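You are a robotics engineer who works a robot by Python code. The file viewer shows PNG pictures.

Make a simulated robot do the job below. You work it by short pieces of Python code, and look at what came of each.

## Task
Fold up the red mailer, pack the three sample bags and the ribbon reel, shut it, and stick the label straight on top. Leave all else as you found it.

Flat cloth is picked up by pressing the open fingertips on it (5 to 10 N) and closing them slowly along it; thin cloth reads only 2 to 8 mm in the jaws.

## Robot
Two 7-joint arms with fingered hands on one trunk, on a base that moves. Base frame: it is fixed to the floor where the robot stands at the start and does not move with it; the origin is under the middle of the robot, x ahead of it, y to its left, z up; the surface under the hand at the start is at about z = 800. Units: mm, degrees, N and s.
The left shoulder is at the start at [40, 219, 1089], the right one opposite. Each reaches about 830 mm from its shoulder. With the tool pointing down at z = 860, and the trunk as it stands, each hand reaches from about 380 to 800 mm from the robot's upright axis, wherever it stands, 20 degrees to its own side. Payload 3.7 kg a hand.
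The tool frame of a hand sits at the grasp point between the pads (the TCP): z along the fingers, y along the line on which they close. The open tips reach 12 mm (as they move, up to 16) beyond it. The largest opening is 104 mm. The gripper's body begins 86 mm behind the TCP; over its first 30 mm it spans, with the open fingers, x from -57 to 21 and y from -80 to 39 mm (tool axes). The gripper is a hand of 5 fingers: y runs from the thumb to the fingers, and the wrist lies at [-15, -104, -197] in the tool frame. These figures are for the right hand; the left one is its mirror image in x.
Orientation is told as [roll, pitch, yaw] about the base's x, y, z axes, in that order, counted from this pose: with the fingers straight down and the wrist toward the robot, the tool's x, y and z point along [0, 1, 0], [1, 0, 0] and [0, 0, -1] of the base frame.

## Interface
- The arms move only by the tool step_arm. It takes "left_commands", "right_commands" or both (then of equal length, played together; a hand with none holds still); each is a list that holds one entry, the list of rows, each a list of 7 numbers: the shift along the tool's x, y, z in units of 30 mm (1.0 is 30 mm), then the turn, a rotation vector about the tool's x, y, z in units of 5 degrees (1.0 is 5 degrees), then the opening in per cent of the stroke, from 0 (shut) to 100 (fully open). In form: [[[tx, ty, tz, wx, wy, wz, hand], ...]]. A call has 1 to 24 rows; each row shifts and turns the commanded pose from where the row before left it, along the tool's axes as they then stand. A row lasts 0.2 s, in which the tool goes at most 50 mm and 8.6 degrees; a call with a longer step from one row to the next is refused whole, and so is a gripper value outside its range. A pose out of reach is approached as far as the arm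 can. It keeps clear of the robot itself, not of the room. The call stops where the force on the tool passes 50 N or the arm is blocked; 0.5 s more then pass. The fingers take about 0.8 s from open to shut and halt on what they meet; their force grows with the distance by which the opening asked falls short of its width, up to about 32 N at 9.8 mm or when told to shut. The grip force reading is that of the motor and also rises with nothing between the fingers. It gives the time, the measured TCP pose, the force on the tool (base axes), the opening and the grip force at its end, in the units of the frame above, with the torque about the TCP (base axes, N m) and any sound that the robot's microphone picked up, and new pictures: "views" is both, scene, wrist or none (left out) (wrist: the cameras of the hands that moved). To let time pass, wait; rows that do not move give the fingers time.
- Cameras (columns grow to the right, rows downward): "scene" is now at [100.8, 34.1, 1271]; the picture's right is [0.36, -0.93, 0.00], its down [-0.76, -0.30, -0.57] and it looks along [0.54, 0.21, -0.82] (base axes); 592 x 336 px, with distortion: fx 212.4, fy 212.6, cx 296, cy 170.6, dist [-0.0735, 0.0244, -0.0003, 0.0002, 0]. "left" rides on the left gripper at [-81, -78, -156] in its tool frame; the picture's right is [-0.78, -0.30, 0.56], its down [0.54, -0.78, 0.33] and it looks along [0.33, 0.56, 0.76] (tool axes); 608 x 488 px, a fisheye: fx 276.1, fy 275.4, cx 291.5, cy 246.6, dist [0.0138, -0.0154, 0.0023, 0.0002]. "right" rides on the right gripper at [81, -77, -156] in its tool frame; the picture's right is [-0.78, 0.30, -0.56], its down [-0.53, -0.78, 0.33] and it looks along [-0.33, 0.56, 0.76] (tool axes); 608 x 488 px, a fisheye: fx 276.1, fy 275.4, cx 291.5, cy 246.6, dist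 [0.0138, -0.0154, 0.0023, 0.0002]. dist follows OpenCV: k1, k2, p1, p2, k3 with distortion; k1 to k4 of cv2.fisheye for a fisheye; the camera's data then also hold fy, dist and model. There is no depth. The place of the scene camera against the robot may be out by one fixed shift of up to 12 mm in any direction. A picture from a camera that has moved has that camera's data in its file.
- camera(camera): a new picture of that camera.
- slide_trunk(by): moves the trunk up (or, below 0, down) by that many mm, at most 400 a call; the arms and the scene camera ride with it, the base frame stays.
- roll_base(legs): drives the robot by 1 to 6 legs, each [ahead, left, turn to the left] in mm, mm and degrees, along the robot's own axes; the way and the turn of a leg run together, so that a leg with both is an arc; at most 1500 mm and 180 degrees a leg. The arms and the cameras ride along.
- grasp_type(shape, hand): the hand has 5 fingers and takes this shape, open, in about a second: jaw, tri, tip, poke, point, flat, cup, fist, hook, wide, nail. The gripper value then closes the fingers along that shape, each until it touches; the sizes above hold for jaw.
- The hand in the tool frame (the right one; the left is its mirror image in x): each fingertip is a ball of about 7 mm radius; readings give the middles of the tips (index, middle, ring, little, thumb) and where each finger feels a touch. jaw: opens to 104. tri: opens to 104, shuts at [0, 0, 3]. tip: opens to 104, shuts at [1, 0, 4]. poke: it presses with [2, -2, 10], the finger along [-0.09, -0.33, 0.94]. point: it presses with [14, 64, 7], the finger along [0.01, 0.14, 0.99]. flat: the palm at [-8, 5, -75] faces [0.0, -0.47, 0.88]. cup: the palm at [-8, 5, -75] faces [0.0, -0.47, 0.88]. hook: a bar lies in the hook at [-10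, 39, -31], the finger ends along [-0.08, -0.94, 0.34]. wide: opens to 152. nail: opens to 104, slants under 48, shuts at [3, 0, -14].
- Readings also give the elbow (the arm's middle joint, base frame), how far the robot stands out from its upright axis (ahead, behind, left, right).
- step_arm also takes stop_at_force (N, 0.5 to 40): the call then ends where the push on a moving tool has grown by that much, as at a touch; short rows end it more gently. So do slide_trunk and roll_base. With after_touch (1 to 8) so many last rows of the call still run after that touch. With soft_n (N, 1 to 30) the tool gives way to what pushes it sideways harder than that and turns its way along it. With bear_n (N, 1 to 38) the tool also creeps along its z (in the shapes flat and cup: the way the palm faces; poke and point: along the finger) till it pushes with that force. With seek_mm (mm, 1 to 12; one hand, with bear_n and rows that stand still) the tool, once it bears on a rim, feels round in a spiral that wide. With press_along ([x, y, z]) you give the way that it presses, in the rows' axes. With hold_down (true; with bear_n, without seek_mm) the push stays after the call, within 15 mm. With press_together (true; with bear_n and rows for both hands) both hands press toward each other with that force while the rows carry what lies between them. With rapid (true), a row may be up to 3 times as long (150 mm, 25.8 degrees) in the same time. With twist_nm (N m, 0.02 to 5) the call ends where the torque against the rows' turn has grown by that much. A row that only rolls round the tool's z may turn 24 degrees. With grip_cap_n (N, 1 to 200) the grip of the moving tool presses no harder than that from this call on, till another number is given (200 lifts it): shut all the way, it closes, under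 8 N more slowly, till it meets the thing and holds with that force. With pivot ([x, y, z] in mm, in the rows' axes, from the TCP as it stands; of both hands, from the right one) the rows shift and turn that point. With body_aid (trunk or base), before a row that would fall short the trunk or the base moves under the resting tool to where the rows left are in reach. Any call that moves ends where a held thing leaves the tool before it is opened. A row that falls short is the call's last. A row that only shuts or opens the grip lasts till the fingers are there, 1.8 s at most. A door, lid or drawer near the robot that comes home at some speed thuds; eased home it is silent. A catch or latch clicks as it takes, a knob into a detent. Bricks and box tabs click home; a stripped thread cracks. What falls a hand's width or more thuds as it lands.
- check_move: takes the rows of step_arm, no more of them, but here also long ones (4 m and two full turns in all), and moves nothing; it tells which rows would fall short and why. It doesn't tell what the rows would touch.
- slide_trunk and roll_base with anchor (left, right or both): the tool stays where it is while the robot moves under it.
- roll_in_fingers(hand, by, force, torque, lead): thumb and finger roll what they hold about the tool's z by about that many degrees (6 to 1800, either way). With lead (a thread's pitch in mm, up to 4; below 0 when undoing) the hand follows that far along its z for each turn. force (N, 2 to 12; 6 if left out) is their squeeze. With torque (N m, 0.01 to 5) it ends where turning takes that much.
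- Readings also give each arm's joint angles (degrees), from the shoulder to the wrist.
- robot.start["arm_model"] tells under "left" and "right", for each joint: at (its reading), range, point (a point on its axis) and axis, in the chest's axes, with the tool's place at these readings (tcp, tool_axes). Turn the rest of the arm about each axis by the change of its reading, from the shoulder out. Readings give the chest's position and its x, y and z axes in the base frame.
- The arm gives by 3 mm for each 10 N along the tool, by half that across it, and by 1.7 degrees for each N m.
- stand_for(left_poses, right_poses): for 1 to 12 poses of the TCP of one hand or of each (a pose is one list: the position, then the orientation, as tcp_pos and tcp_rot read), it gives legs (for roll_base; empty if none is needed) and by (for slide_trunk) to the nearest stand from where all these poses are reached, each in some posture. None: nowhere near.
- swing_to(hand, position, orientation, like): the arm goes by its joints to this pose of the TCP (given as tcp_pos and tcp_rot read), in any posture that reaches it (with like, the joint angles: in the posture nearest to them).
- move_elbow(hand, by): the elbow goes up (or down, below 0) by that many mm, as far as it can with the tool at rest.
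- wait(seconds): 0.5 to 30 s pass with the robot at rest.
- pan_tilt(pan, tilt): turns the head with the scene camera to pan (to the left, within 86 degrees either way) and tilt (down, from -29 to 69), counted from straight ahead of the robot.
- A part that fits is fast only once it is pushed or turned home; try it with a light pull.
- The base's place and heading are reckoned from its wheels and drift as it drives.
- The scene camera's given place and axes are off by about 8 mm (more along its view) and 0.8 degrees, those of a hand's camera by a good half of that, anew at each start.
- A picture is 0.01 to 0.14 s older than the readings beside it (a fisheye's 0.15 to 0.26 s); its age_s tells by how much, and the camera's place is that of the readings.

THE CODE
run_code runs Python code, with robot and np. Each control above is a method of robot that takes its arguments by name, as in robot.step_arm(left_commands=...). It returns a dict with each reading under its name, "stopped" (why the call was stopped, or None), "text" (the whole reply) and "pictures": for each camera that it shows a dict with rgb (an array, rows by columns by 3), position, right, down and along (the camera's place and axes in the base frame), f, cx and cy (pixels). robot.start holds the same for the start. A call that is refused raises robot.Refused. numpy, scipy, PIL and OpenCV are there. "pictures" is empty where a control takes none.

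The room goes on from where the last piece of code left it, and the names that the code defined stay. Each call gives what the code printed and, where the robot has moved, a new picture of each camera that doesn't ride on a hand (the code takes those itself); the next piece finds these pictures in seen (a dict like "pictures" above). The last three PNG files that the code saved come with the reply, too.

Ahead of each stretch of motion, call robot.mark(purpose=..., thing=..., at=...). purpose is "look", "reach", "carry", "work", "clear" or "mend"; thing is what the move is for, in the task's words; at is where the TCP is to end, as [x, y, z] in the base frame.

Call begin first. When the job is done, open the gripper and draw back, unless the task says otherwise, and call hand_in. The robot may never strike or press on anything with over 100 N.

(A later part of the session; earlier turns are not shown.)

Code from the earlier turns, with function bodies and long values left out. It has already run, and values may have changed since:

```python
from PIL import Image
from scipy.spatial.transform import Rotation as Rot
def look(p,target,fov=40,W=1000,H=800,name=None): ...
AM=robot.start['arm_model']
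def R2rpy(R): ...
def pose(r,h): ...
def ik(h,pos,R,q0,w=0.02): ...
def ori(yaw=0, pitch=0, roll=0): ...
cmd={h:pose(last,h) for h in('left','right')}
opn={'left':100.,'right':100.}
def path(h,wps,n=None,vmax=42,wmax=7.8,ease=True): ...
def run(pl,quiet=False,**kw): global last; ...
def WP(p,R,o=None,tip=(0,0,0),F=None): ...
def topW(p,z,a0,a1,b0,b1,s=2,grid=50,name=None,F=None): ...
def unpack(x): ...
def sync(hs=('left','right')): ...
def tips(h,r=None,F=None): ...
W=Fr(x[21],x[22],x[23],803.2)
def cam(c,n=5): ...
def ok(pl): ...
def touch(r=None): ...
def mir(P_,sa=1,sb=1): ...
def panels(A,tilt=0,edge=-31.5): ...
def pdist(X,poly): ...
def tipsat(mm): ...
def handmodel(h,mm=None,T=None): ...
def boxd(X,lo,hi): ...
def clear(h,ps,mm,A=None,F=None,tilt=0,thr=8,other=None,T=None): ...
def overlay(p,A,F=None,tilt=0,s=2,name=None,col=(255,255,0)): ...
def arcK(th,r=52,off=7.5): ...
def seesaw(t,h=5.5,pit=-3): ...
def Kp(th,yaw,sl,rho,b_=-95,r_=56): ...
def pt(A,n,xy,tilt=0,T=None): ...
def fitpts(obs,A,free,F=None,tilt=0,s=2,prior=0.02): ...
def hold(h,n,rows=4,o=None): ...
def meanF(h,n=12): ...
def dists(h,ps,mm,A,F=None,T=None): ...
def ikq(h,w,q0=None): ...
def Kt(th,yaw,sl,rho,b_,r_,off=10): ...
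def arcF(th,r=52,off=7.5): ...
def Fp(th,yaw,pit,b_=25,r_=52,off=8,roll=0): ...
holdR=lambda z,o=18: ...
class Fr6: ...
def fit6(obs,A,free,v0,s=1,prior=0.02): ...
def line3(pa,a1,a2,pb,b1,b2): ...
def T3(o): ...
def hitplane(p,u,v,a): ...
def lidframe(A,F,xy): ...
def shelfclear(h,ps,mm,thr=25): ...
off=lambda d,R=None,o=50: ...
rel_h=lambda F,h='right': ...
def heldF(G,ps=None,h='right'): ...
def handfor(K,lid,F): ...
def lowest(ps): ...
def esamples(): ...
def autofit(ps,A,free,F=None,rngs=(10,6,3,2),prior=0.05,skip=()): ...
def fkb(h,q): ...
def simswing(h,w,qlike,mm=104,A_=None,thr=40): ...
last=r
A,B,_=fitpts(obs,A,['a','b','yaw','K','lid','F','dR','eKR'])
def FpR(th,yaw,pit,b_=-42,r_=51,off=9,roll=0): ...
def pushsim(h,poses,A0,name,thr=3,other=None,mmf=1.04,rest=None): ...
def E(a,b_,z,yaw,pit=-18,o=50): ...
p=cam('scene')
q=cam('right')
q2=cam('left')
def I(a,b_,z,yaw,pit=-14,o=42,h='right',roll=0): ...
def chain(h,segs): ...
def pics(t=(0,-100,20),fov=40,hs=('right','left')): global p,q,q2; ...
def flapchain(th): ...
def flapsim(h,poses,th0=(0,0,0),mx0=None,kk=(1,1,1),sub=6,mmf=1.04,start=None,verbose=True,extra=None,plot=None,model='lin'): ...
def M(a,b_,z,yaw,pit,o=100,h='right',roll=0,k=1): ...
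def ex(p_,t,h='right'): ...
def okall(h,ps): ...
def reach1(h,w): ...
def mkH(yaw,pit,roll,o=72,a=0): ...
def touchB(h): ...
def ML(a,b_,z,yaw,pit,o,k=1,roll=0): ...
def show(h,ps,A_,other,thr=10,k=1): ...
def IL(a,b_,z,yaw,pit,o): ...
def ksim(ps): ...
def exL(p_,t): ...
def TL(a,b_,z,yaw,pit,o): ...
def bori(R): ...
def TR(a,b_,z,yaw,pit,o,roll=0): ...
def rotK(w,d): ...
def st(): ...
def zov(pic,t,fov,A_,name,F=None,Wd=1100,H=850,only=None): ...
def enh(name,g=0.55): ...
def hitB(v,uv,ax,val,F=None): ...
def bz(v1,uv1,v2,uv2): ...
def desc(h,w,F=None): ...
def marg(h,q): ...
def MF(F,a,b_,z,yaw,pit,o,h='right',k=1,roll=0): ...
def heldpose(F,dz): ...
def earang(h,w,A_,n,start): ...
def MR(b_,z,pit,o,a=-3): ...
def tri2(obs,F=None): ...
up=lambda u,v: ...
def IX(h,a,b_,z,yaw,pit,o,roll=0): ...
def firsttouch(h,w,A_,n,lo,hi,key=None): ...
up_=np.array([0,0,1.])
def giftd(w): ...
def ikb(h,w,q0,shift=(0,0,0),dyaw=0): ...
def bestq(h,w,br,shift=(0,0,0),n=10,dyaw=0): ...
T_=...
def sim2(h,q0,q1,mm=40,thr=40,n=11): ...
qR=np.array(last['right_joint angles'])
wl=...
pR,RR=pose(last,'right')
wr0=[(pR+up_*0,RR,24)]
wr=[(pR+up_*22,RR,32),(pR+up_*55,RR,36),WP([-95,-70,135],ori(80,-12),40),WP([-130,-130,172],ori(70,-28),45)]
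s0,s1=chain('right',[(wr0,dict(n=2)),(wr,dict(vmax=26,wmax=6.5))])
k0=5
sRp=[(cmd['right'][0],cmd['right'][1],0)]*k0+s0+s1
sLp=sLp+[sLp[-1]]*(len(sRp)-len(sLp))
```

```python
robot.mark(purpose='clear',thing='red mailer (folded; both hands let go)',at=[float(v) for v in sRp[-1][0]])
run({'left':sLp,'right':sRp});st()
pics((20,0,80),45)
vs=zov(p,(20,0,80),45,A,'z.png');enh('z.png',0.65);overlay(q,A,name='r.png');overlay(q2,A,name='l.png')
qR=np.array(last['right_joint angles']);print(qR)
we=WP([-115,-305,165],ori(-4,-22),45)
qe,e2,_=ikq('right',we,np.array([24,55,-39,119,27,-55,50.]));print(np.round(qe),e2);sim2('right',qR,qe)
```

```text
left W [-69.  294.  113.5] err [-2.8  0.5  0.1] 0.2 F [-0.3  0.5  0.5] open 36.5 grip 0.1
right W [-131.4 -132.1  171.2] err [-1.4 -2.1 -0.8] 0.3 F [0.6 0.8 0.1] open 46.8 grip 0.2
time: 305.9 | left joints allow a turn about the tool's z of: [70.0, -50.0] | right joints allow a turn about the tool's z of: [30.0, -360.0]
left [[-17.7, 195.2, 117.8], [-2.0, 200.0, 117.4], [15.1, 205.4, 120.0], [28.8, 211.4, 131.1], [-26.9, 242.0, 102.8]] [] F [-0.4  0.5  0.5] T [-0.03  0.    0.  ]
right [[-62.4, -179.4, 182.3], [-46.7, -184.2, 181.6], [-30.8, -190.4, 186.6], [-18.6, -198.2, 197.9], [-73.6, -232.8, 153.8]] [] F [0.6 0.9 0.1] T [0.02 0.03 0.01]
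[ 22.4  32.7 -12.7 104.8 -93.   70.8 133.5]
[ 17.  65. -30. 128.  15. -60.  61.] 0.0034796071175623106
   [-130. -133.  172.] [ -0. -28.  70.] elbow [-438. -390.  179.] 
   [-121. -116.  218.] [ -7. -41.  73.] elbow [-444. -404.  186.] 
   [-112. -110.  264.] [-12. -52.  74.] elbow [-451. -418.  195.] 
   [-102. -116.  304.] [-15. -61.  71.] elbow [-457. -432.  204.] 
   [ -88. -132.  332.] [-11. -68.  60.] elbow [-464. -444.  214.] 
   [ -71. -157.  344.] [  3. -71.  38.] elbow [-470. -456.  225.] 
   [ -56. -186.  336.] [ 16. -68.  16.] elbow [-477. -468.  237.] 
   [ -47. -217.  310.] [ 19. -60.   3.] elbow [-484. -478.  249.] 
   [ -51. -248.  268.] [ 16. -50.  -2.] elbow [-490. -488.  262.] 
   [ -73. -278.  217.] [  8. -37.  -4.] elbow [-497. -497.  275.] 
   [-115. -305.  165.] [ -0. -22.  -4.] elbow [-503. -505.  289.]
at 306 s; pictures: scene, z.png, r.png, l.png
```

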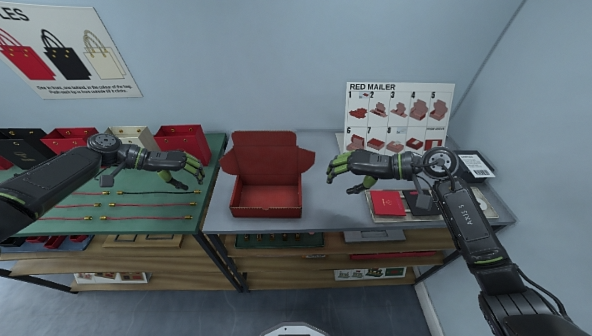

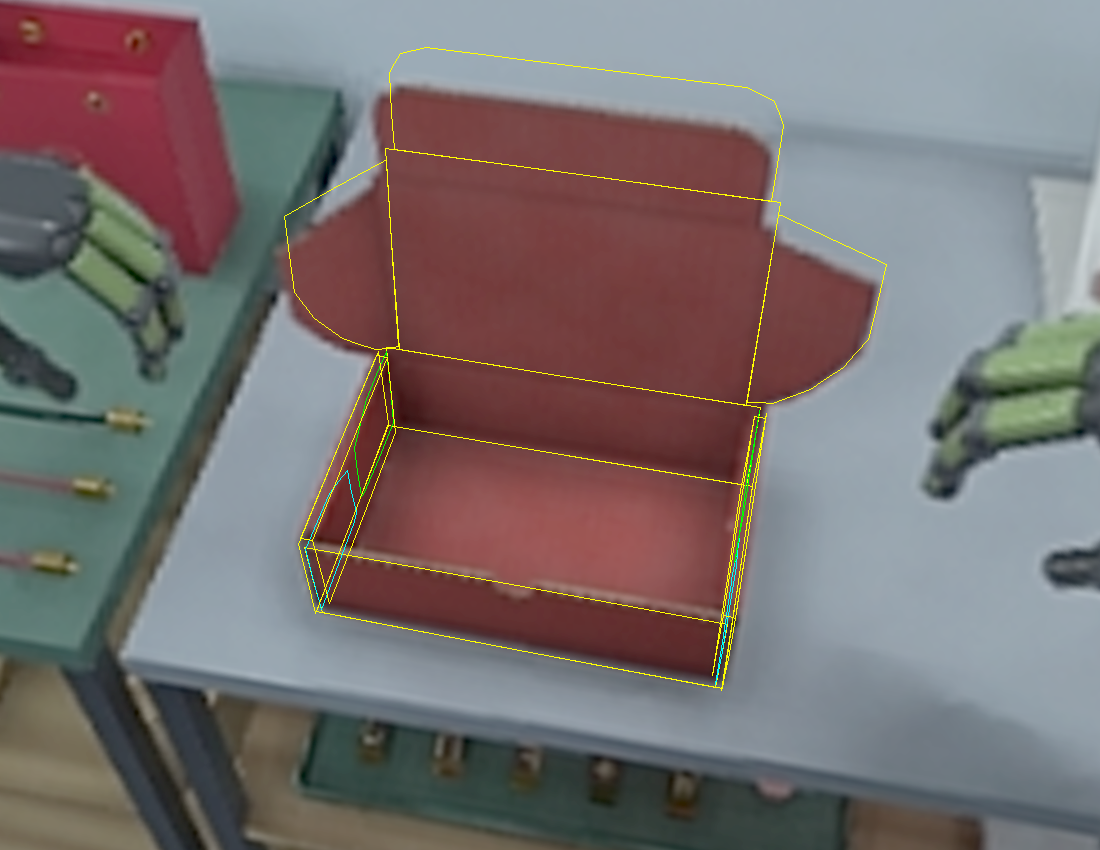

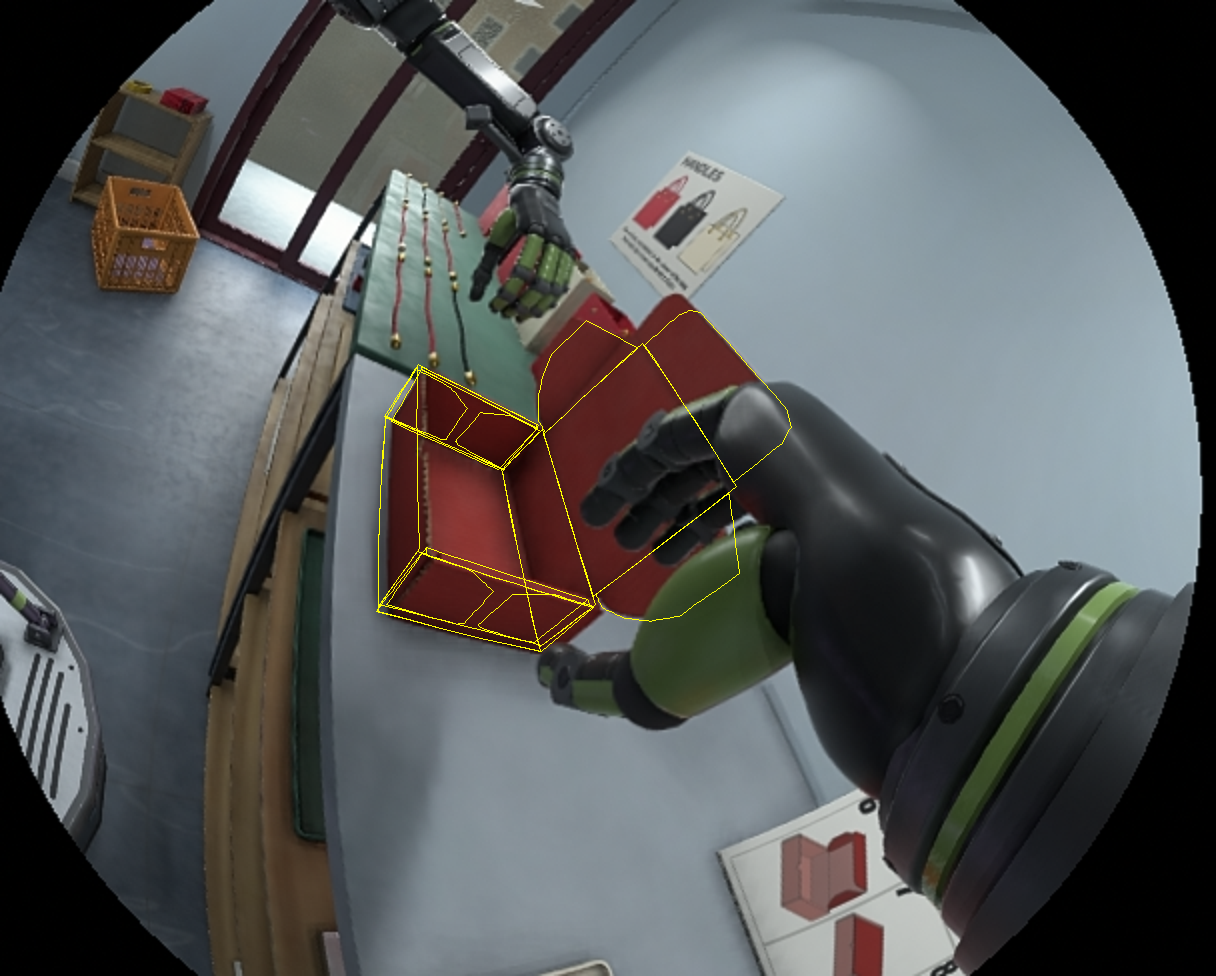

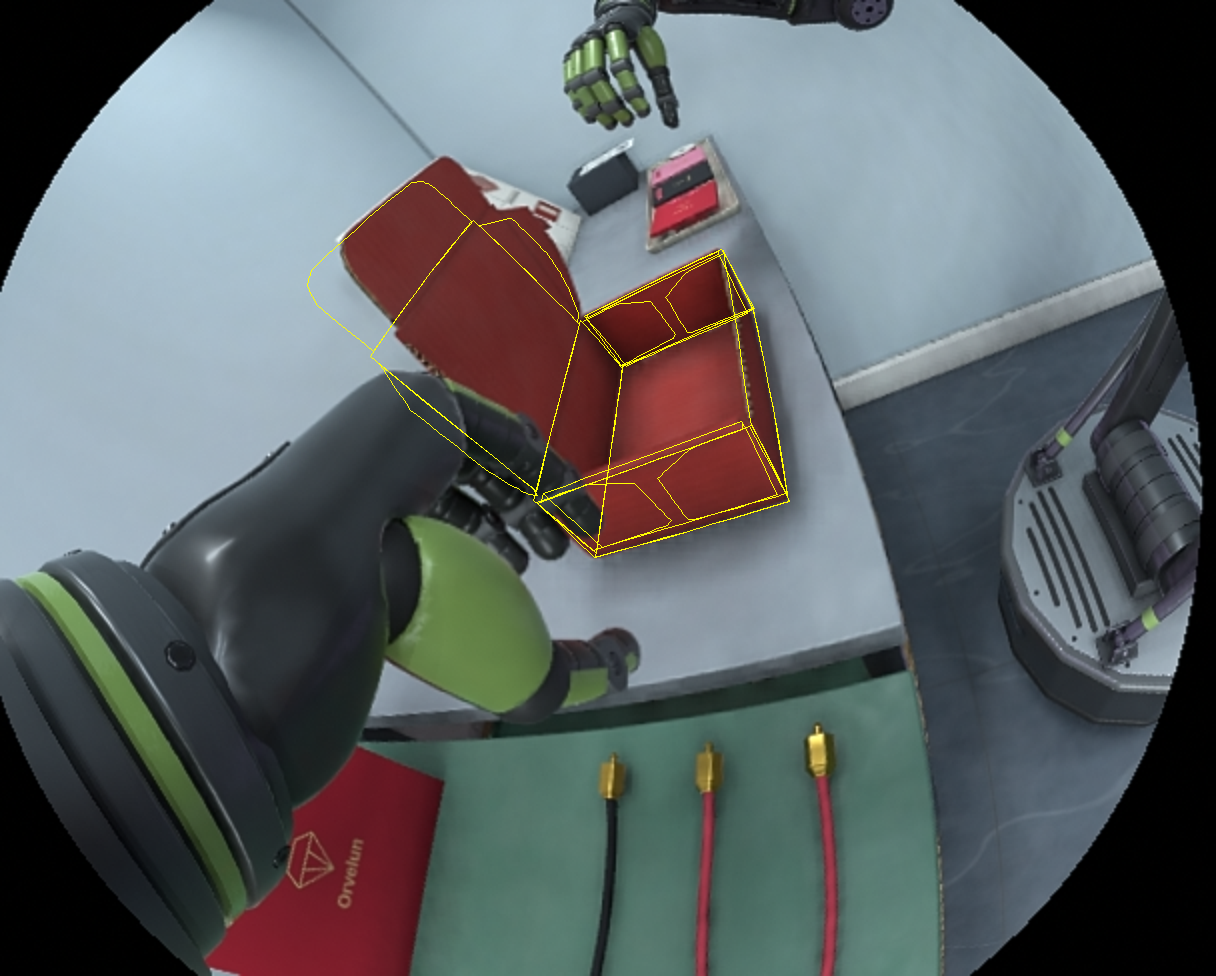

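```python
qL_pic=q2;qR_pic=q
robot.mark(purpose='reach',thing='red sample bag',at=[float(v) for v in we[0]])
try:
    last=robot.swing_to(hand='right',position=[float(v) for v in we[0]],orientation=[float(v) for v in R2rpy(we[1])],like=[float(v) for v in qe])
    print(last['stopped'],last['right_joint angles'],last['right_tcp_pos'],last['right_tcp_rot'])
    last=robot.grasp_type(shape='wide',hand='right');print(last['text'])
    sync(('right',));opn['right']=100
    p=cam('scene');q=cam('right');q2=cam('left')
    Image.fromarray(q['rgb']).resize((1216,976),Image.BICUBIC).save('r.png')
    topW(q,20,-180,0,-700,-230,s=2.6,name='l.png');topW(p,20,-180,0,-700,-230,s=2.6,name='z.png')
except robot.Refused as e: print('refused',e)
```

```text
None [15.4, 64.7, -28.6, 127.9, 15.2, -59.7, 60.3] [352.5, 180.0, 967.6] [-0.1, -22.0, 2.0]
time: 310.3
left_tcp_pos: [336.1, 779.8, 916.8]
left_tcp_rot: [-4.0, -17.9, -68.0]
left_ft_force: [-0.1, -0.7, 0.3]
left_ft_torque: [-0.03, 0.03, -0.01]
left_opening: 36.5
left_grip_force: 0.1
left_shape: jaw
left_fingertips: [[-5.6, 24.7, 3.9], [10.8, 24.9, 3.2], [28.5, 25.9, -0.5], [42.6, 28.0, -12.5], [0.3, -24.9, 3.2]]
left_joint angles: [58.2, 55.8, -66.0, 63.7, 132.0, -68.9, -83.3]
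left_elbow: [12.4, 921.8, 1128.6]
right_tcp_pos: [352.6, 180.3, 968.1]
right_tcp_rot: [0.1, -22.1, 2.0]
right_ft_force: [1.2, -0.4, 0.1]
right_ft_torque: [0.01, 0.02, 0.01]
right_opening: 150.6
right_grip_force: 0.1
right_shape: wide
right_fingertips: [[6.3, 81.9, -14.2], [-12.5, 81.9, -11.3], [-27.9, 79.8, -13.9], [-46.0, 75.0, -34.3], [-0.7, -83.2, -14.1]]
right_joint angles: [15.4, 64.7, -28.6, 127.9, 15.2, -59.7, 60.3]
right_elbow: [-16.4, -57.4, 1090.8]
trunk travel left (down, up): [-461.0, 10.0]
robot x, y, heading: [-152.7, 432.3, 4.8]
stands out: [584.0, 297.0, 542.0, 579.0]
chest position: [-152.3, 436.6, 1223.2]
chest axes: [[0.9964, 0.0844, -0.0019], [-0.0844, 0.9964, -0.0002], [0.0019, 0.0003, 1.0]]
head pan, tilt: [0.0, 48.0]
at 310 s; pictures: scene, r.png, l.png, z.png
```

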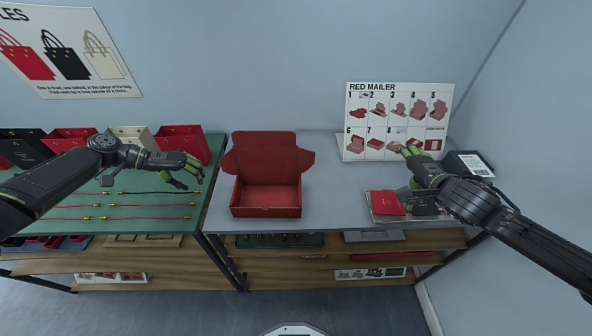

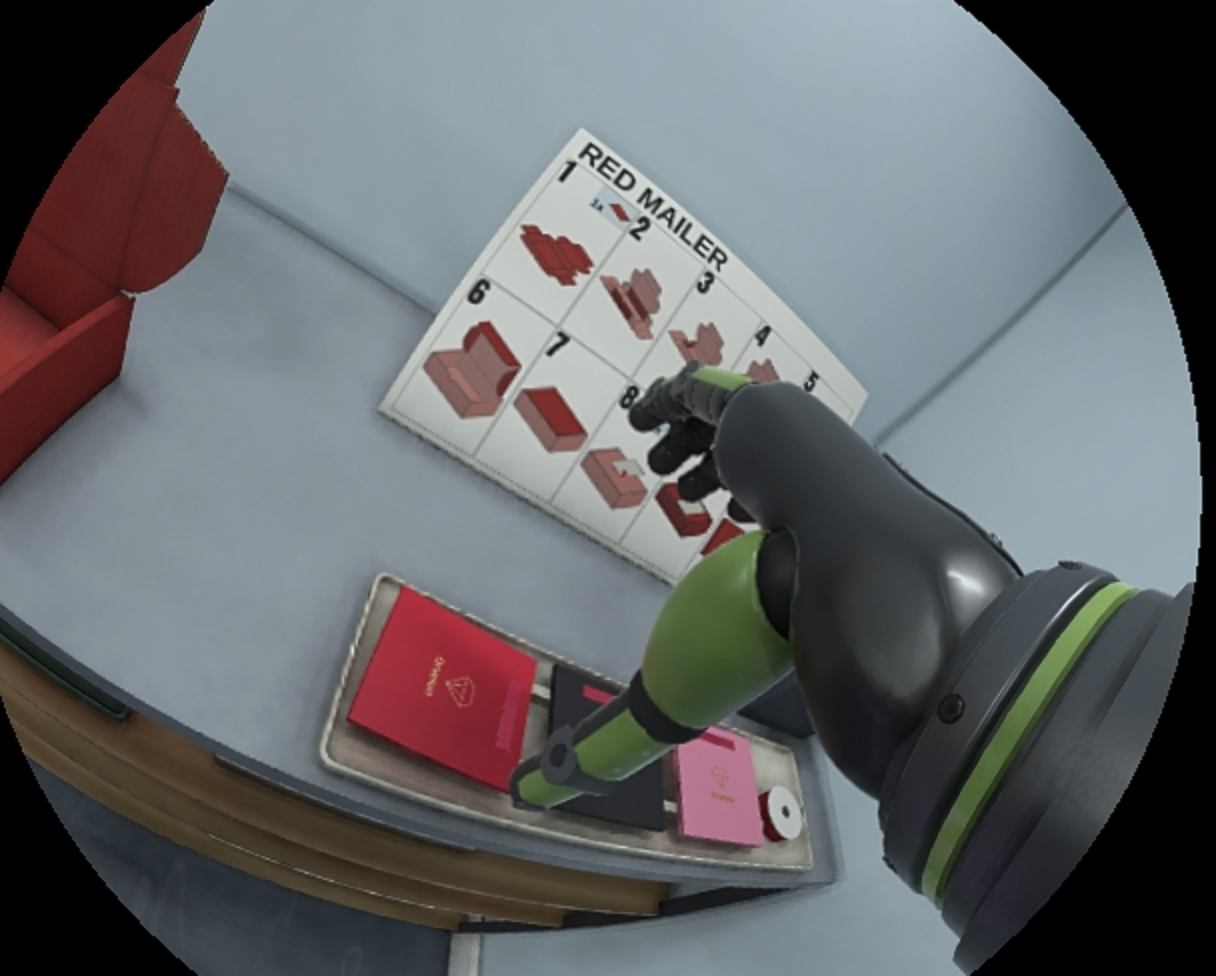

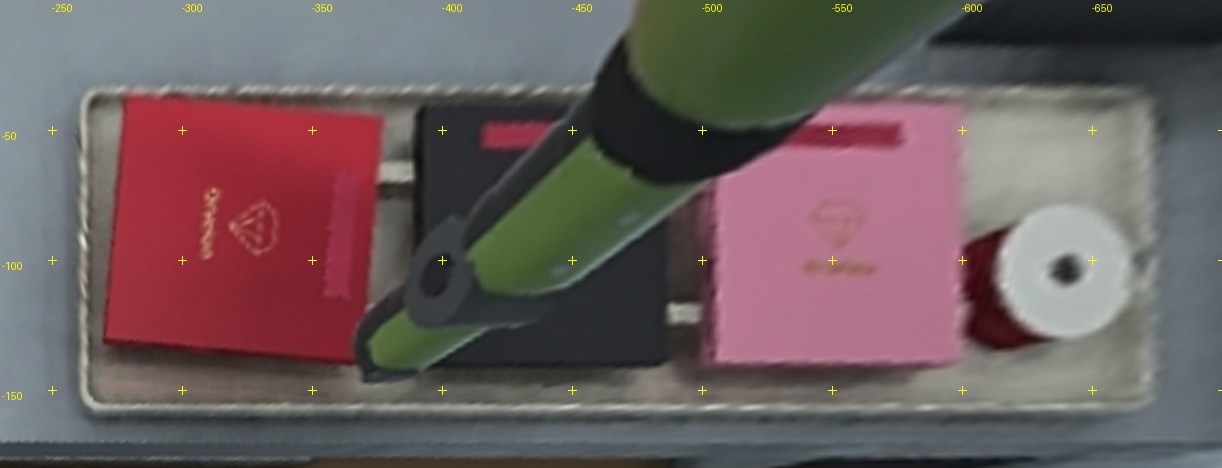

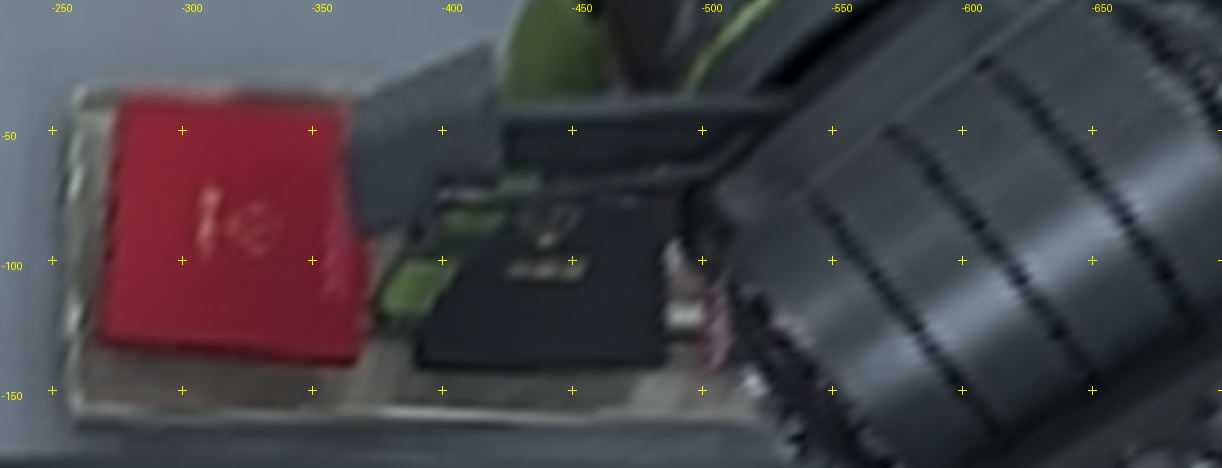

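```python
print(W.inv(q['position']),W.inv(q2['position']),W.inv(p['position']))
vr=look(q,W.p((-90,-320,15)),40,1100,850,'r.png');enh('r.png',0.7)
vl=look(q2,W.p((-90,-320,15)),18,1100,850,'l.png');enh('l.png',0.7)
vr2=look(q,W.p((-90,-560,15)),30,1100,850,'z.png');enh('z.png',0.7)
```

```text
[-243.20824907 -214.72022203  278.9175975 ] [-170.17459543  392.39788821  239.17567352] [-474.46617968   -6.03826051  601.8288037 ]
at 310 s; pictures: r.png, l.png, z.png
```

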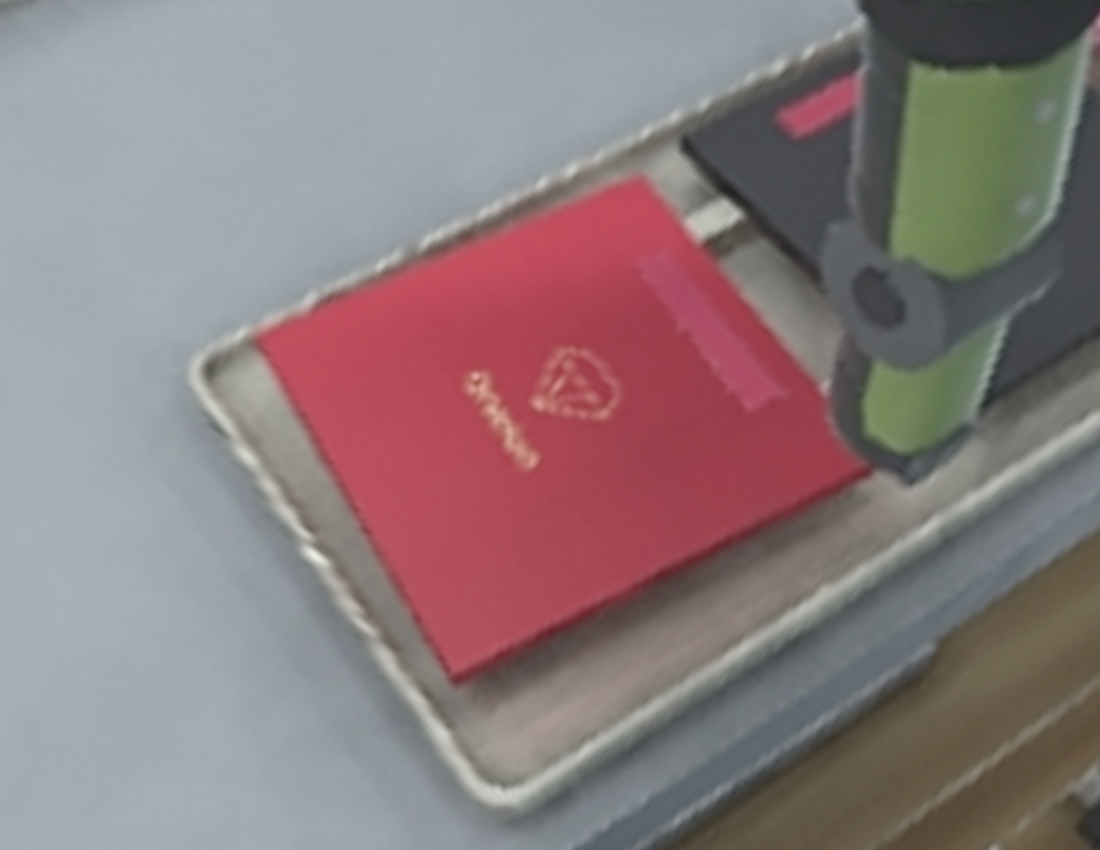

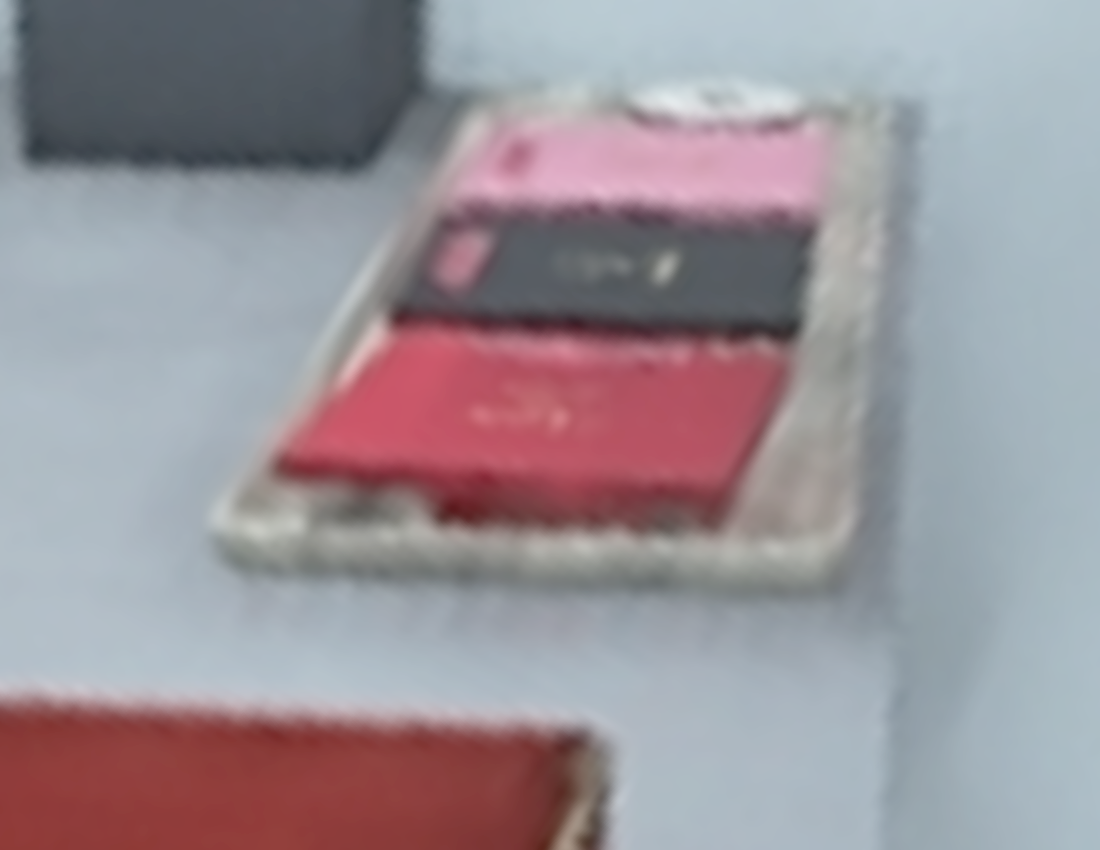

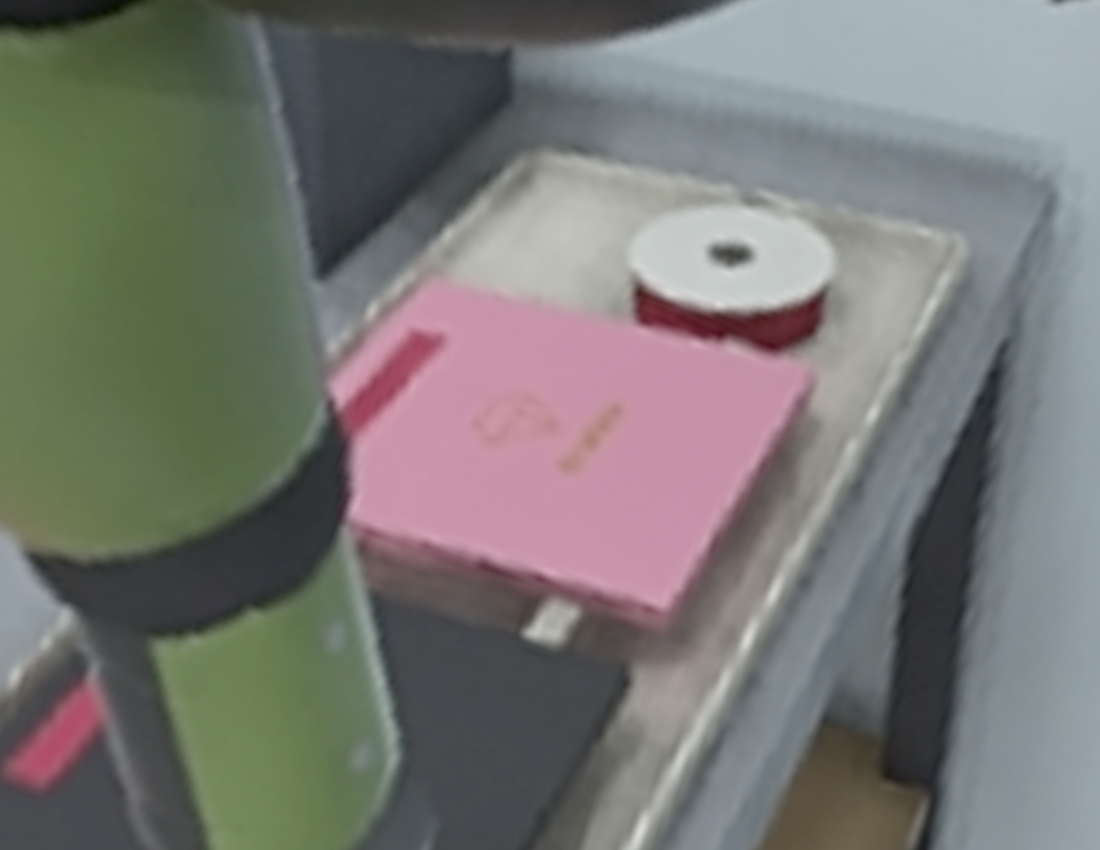

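```python
print('red FL top',tri2([(vr,452,672),(vl,738,487)]),'BL',tri2([(vr,258,332),(vl,278,455)]),'BR',tri2([(vr,640,174),(vl,400,330)]))
print('tray FL',tri2([(vr,500,798),(vl,845,540)]),'BL',tri2([(vr,197,366),(vl,220,515)]))
print('reel hub',tri2([(vr2,732,254),(vl,718,98)]))
print('pink FR',tri2([(vr2,812,372),(vl,830,130)]),'FL',tri2([(vr2,668,606),(vl,822,212)]),'BR',tri2([(vr2,432,280),(vl,500,122)]))
for z_ in (17,19):
  print(z_,'red',[hitB(vr,uv,2,z_,W) for uv in ((452,672),(258,332),(640,174),(868,464))])
  print('pink',[hitB(vr2,uv,2,z_,W) for uv in ((668,606),(812,372),(432,280),(350,515))],'black',hitB(vr2,(628,668),2,z_,W),hitB(vr,(686,135),2,z_,W))
print('thick',hitB(vr2,(668,606),1,-505,W),hitB(vr2,(664,626),1,-505,W), hitB(vr,(452,672),0,-131,W),hitB(vr,(455,686),0,-131,W))
print('rim back',[hitB(vr,uv,2,9,W) for uv in ((300,303),(480,213),(700,108))],'front',[hitB(vr,uv,2,9,W) for uv in ((650,705),(930,535))])
print('reel',[hitB(vr2,uv,2,22,W) for uv in ((628,258),(836,265),(735,312),(732,206))],hitB(vr2,(765,350),1,-615,W))
```

```text
red FL top (array([-131.6, -270.3,   19.9]), array([2.2, 2.2])) BL (array([ -37.4, -279.2,   20. ]), array([1., 1.])) BR (array([ -47.3, -375.9,   20.4]), array([1.7, 1.7]))
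tray FL (array([-153.7, -266. ,   10.6]), array([1.8, 1.8])) BL (array([ -28.7, -266.1,   10.1]), array([0.4, 0.4]))
reel hub (array([-104.9, -639.3,   20.2]), array([0.4, 0.4]))
pink FR (array([-140.1, -595.2,   21. ]), array([0.6, 0.6])) FL (array([-140.2, -506.8,   18.7]), array([1.6, 1.6])) BR (array([ -43.6, -595.5,   21.3]), array([1., 1.]))
17 red [array([-127.9, -271.3,   17. ]), array([ -33.7, -280.1,   17. ]), array([ -42.6, -378.8,   17. ]), array([-136.8, -368.1,   17. ])]
pink [array([-137.9, -509.7,   17. ]), array([-137.9, -601.5,   17. ]), array([ -39. , -602.9,   17. ]), array([ -66.2, -510.3,   17. ])] black [-137.5 -489.5   17. ] [ -38.4 -395.9   17. ]
19 red [array([-128.8, -270.9,   19. ]), array([ -35.3, -279.6,   19. ]), array([ -44.2, -377.5,   19. ]), array([-137.7, -367. ,   19. ])]
pink [array([-138.7, -507.5,   19. ]), array([-138.7, -598.6,   19. ]), array([ -40.5, -599.9,   19. ]), array([ -67.5, -508. ,   19. ])] black [-138.3 -487.4   19. ] [ -39.9 -394.5   19. ]
thick [-139.5 -505.    21.2] [-138.9 -505.    15.9] [-131.  -269.8   23.9] [-131.  -270.1   17.6]
rim back [array([ -25.2, -294.2,    9. ]), array([ -25.1, -344. ,    9. ]), array([ -26.4, -410.4,    9. ])] front [array([-152. , -300.8,    9. ]), array([-154.3, -371.6,    9. ])]
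reel [array([ -82.4, -624.6,   22. ]), array([-130.5, -642.2,   22. ]), array([-115.2, -611.4,   22. ]), array([ -97., -660.,   22.])] [-122.2 -615.    11. ]
at 310 s; pictures: none, as the robot has not moved
```

```python
def G(c,yaw,z,o,x=-4,pit=0,F=None): return WP([c[0],c[1],z],ori(yaw,pit),o,(x,0,0),F or W)
cR=(-87.6,-323.4)
ps=path('right',[G((-96,-318),-5.5,100,78,pit=-7),G(cR,-5.7,46,70)],vmax=28,wmax=6)
if ok({'right':ps}):
    robot.mark(purpose='reach',thing='red sample bag',at=[float(v) for v in G(cR,-5.7,22,70)[0]])
    run({'right':ps});print(last['right_fingertips']);print(np.round(tips('right',W),1))
    q=cam('right');p=cam('scene')
    Image.fromarray(q['rgb']).resize((1216,976),Image.BICUBIC).save('r.png')
    topW(q,20,-180,0,-500,-230,s=4,name='l.png')
```

```text
right W [ -86.7 -318.5   46.5] err [0.5 0.9 0.5] 0.5 F [ 0.2 -0.4  1.4] open 105.1 grip 0.1
time: 312.2 | right joints allow a turn about the tool's z of: [80.0, -150.0]
[[5.8, 58.2, 3.3], [-10.8, 60.1, 3.6], [-26.8, 61.2, -0.3], [-43.1, 59.5, -19.6], [0.7, -60.0, 0.9]]
Traceback (most recent call last):
  File "code194", line 6, in <module>
    run({'right':ps});print(last['right_fingertips']);print(np.round(tips('right',W),1))
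                                                                     ~~~~^^^^^^^^^^^
  File "code13", line 7, in tips
    r=r or last;F=F or W;p,R=pose(r,h);return F.inv(p+np.array(r[h+'_fingertips'])@R.T)
                             ~~~~^^^^^
  File "code6", line 3, in pose
    def pose(r,h): return np.array(r[h+'_tcp_pos'],float),rpy2R(r[h+'_tcp_rot'])
                                   ~^^^^^^^^^^^^^^
TypeError: 'Fr' object is not subscriptable
at 312 s; pictures: scene
```

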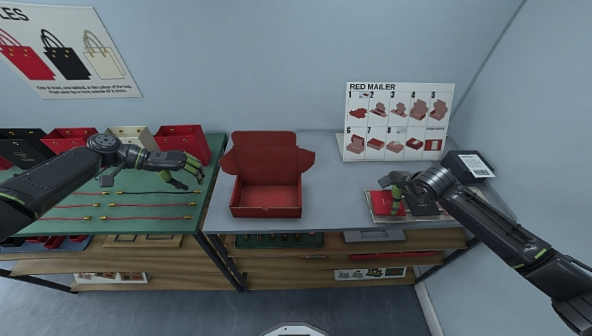

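```python
print(np.round(tips('right',F=W),1))
q=cam('right');p=cam('scene')
Image.fromarray(q['rgb']).resize((1216,976),Image.BICUBIC).save('r.png')
topW(q,20,-180,0,-500,-230,s=4,name='l.png')
```

```text
[[ -28.2 -318.3   42.9]
 [ -27.9 -335.    42.6]
 [ -28.3 -351.1   46.6]
 [ -31.5 -367.    66. ]
 [-146.3 -312.    45.9]]
at 312 s; pictures: r.png, l.png
```

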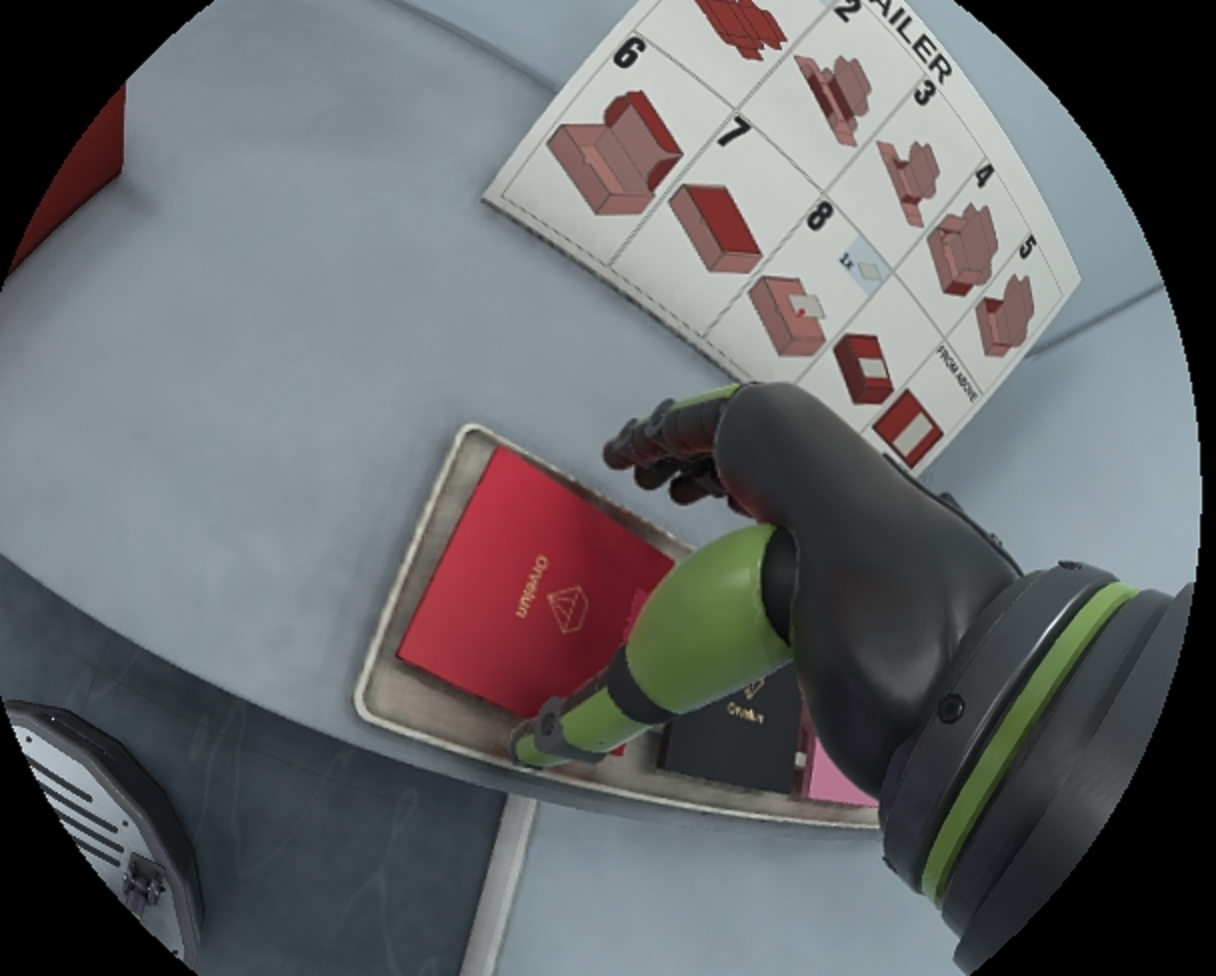

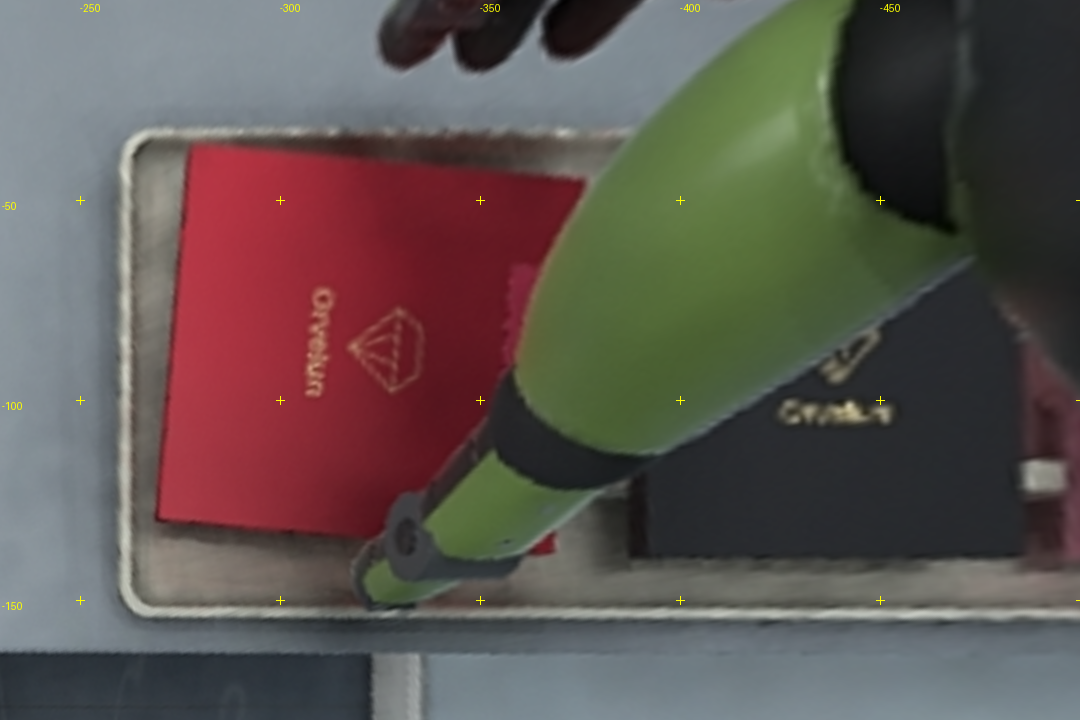

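```python
wg=G(cR,-5.7,21.2,70,pit=-1.2)
ps=path('right',[wg],n=4)+[(wg[0],wg[1],o) for o in (63,56,50,50)]
run({'right':ps},grip_cap_n=10);print(np.round(tips('right',F=W),1))
q=cam('right');Image.fromarray(q['rgb']).resize((1216,976),Image.BICUBIC).save('r.png')
```

```text
right W [ -86.8 -317.    21.4] err [0.4 2.5 0.2] 0.1 F [-0.2 -0.7  1. ] open 91.0 grip 9.6
time: 315.1 | left_mean force: [0.06, 0.31, -0.01] | right_mean force: [0.02, -0.09, 0.75] | right_touch: [[5.8, 45.4, 5.0], [-10.9, 45.9, 4.7], [-26.8, 45.9, 4.8], -, [0.3, -42.0, 3.0]] | right joints allow a turn about the tool's z of: [90.0, -150.0]
[[ -34.4 -315.2   17.5]
 [ -36.4 -333.4   19. ]
 [ -39.9 -348.6   21.9]
 [ -41.6 -364.8   37.6]
 [-134.1 -312.5   15.6]]
at 315 s; pictures: scene, r.png
```

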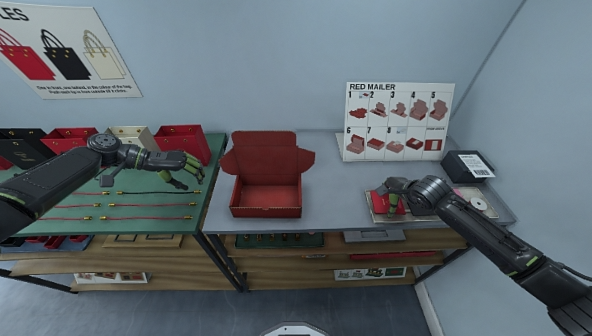

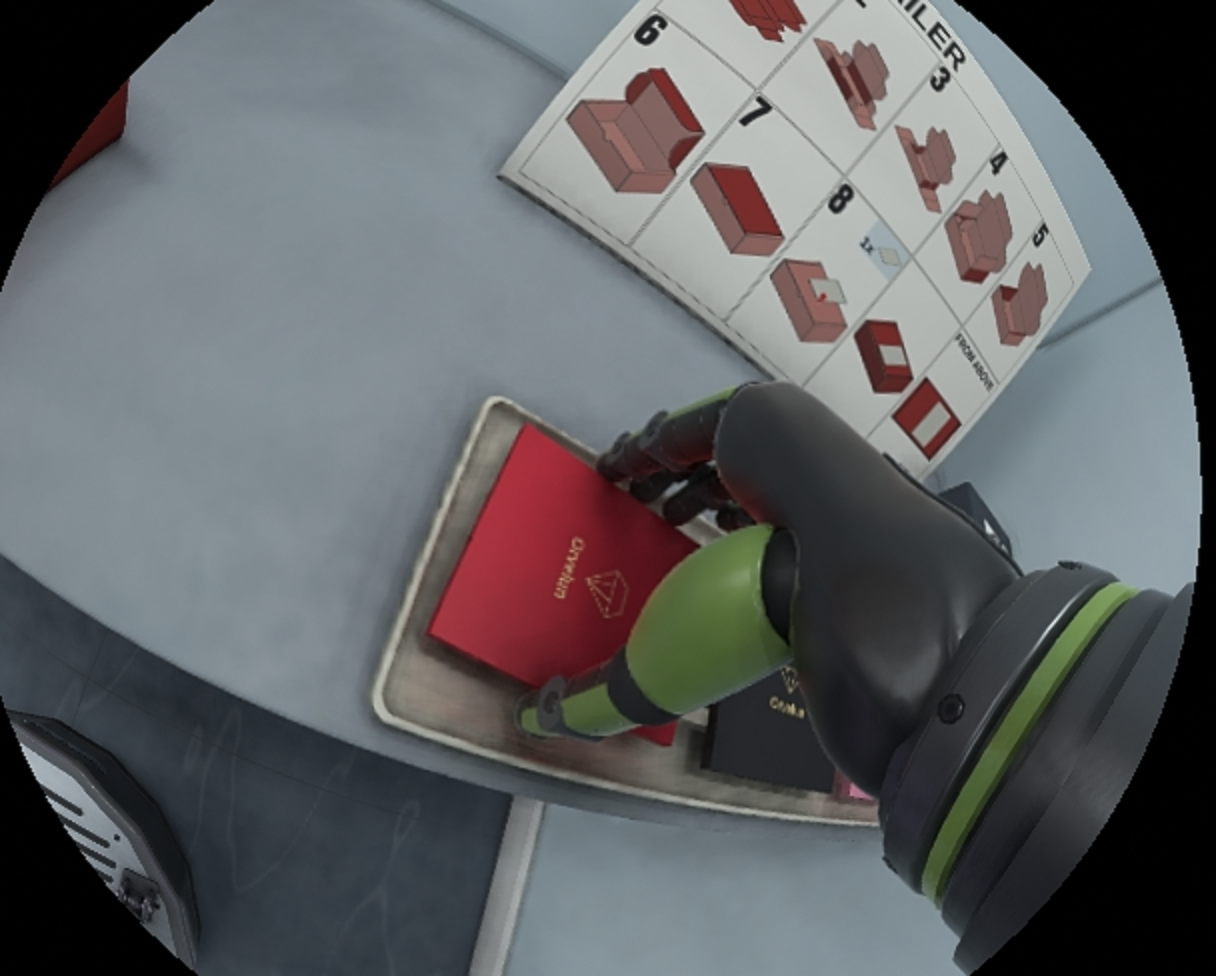

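```python
p=cam('scene');q2=cam('left')
A.update(lid=7,dL=33)
vs=zov(p,(20,0,80),40,A,'z.png',Wd=1200,H=950);enh('z.png',0.65)
vl=zov(q2,(20,0,80),60,A,'l.png',Wd=1200,H=950);enh('l.png',0.65)
vr=zov(qR_pic,(20,0,80),70,A,'r.png',Wd=1200,H=950);enh('r.png',0.65)
```

```text
at 315 s; pictures: z.png, l.png, r.png
```

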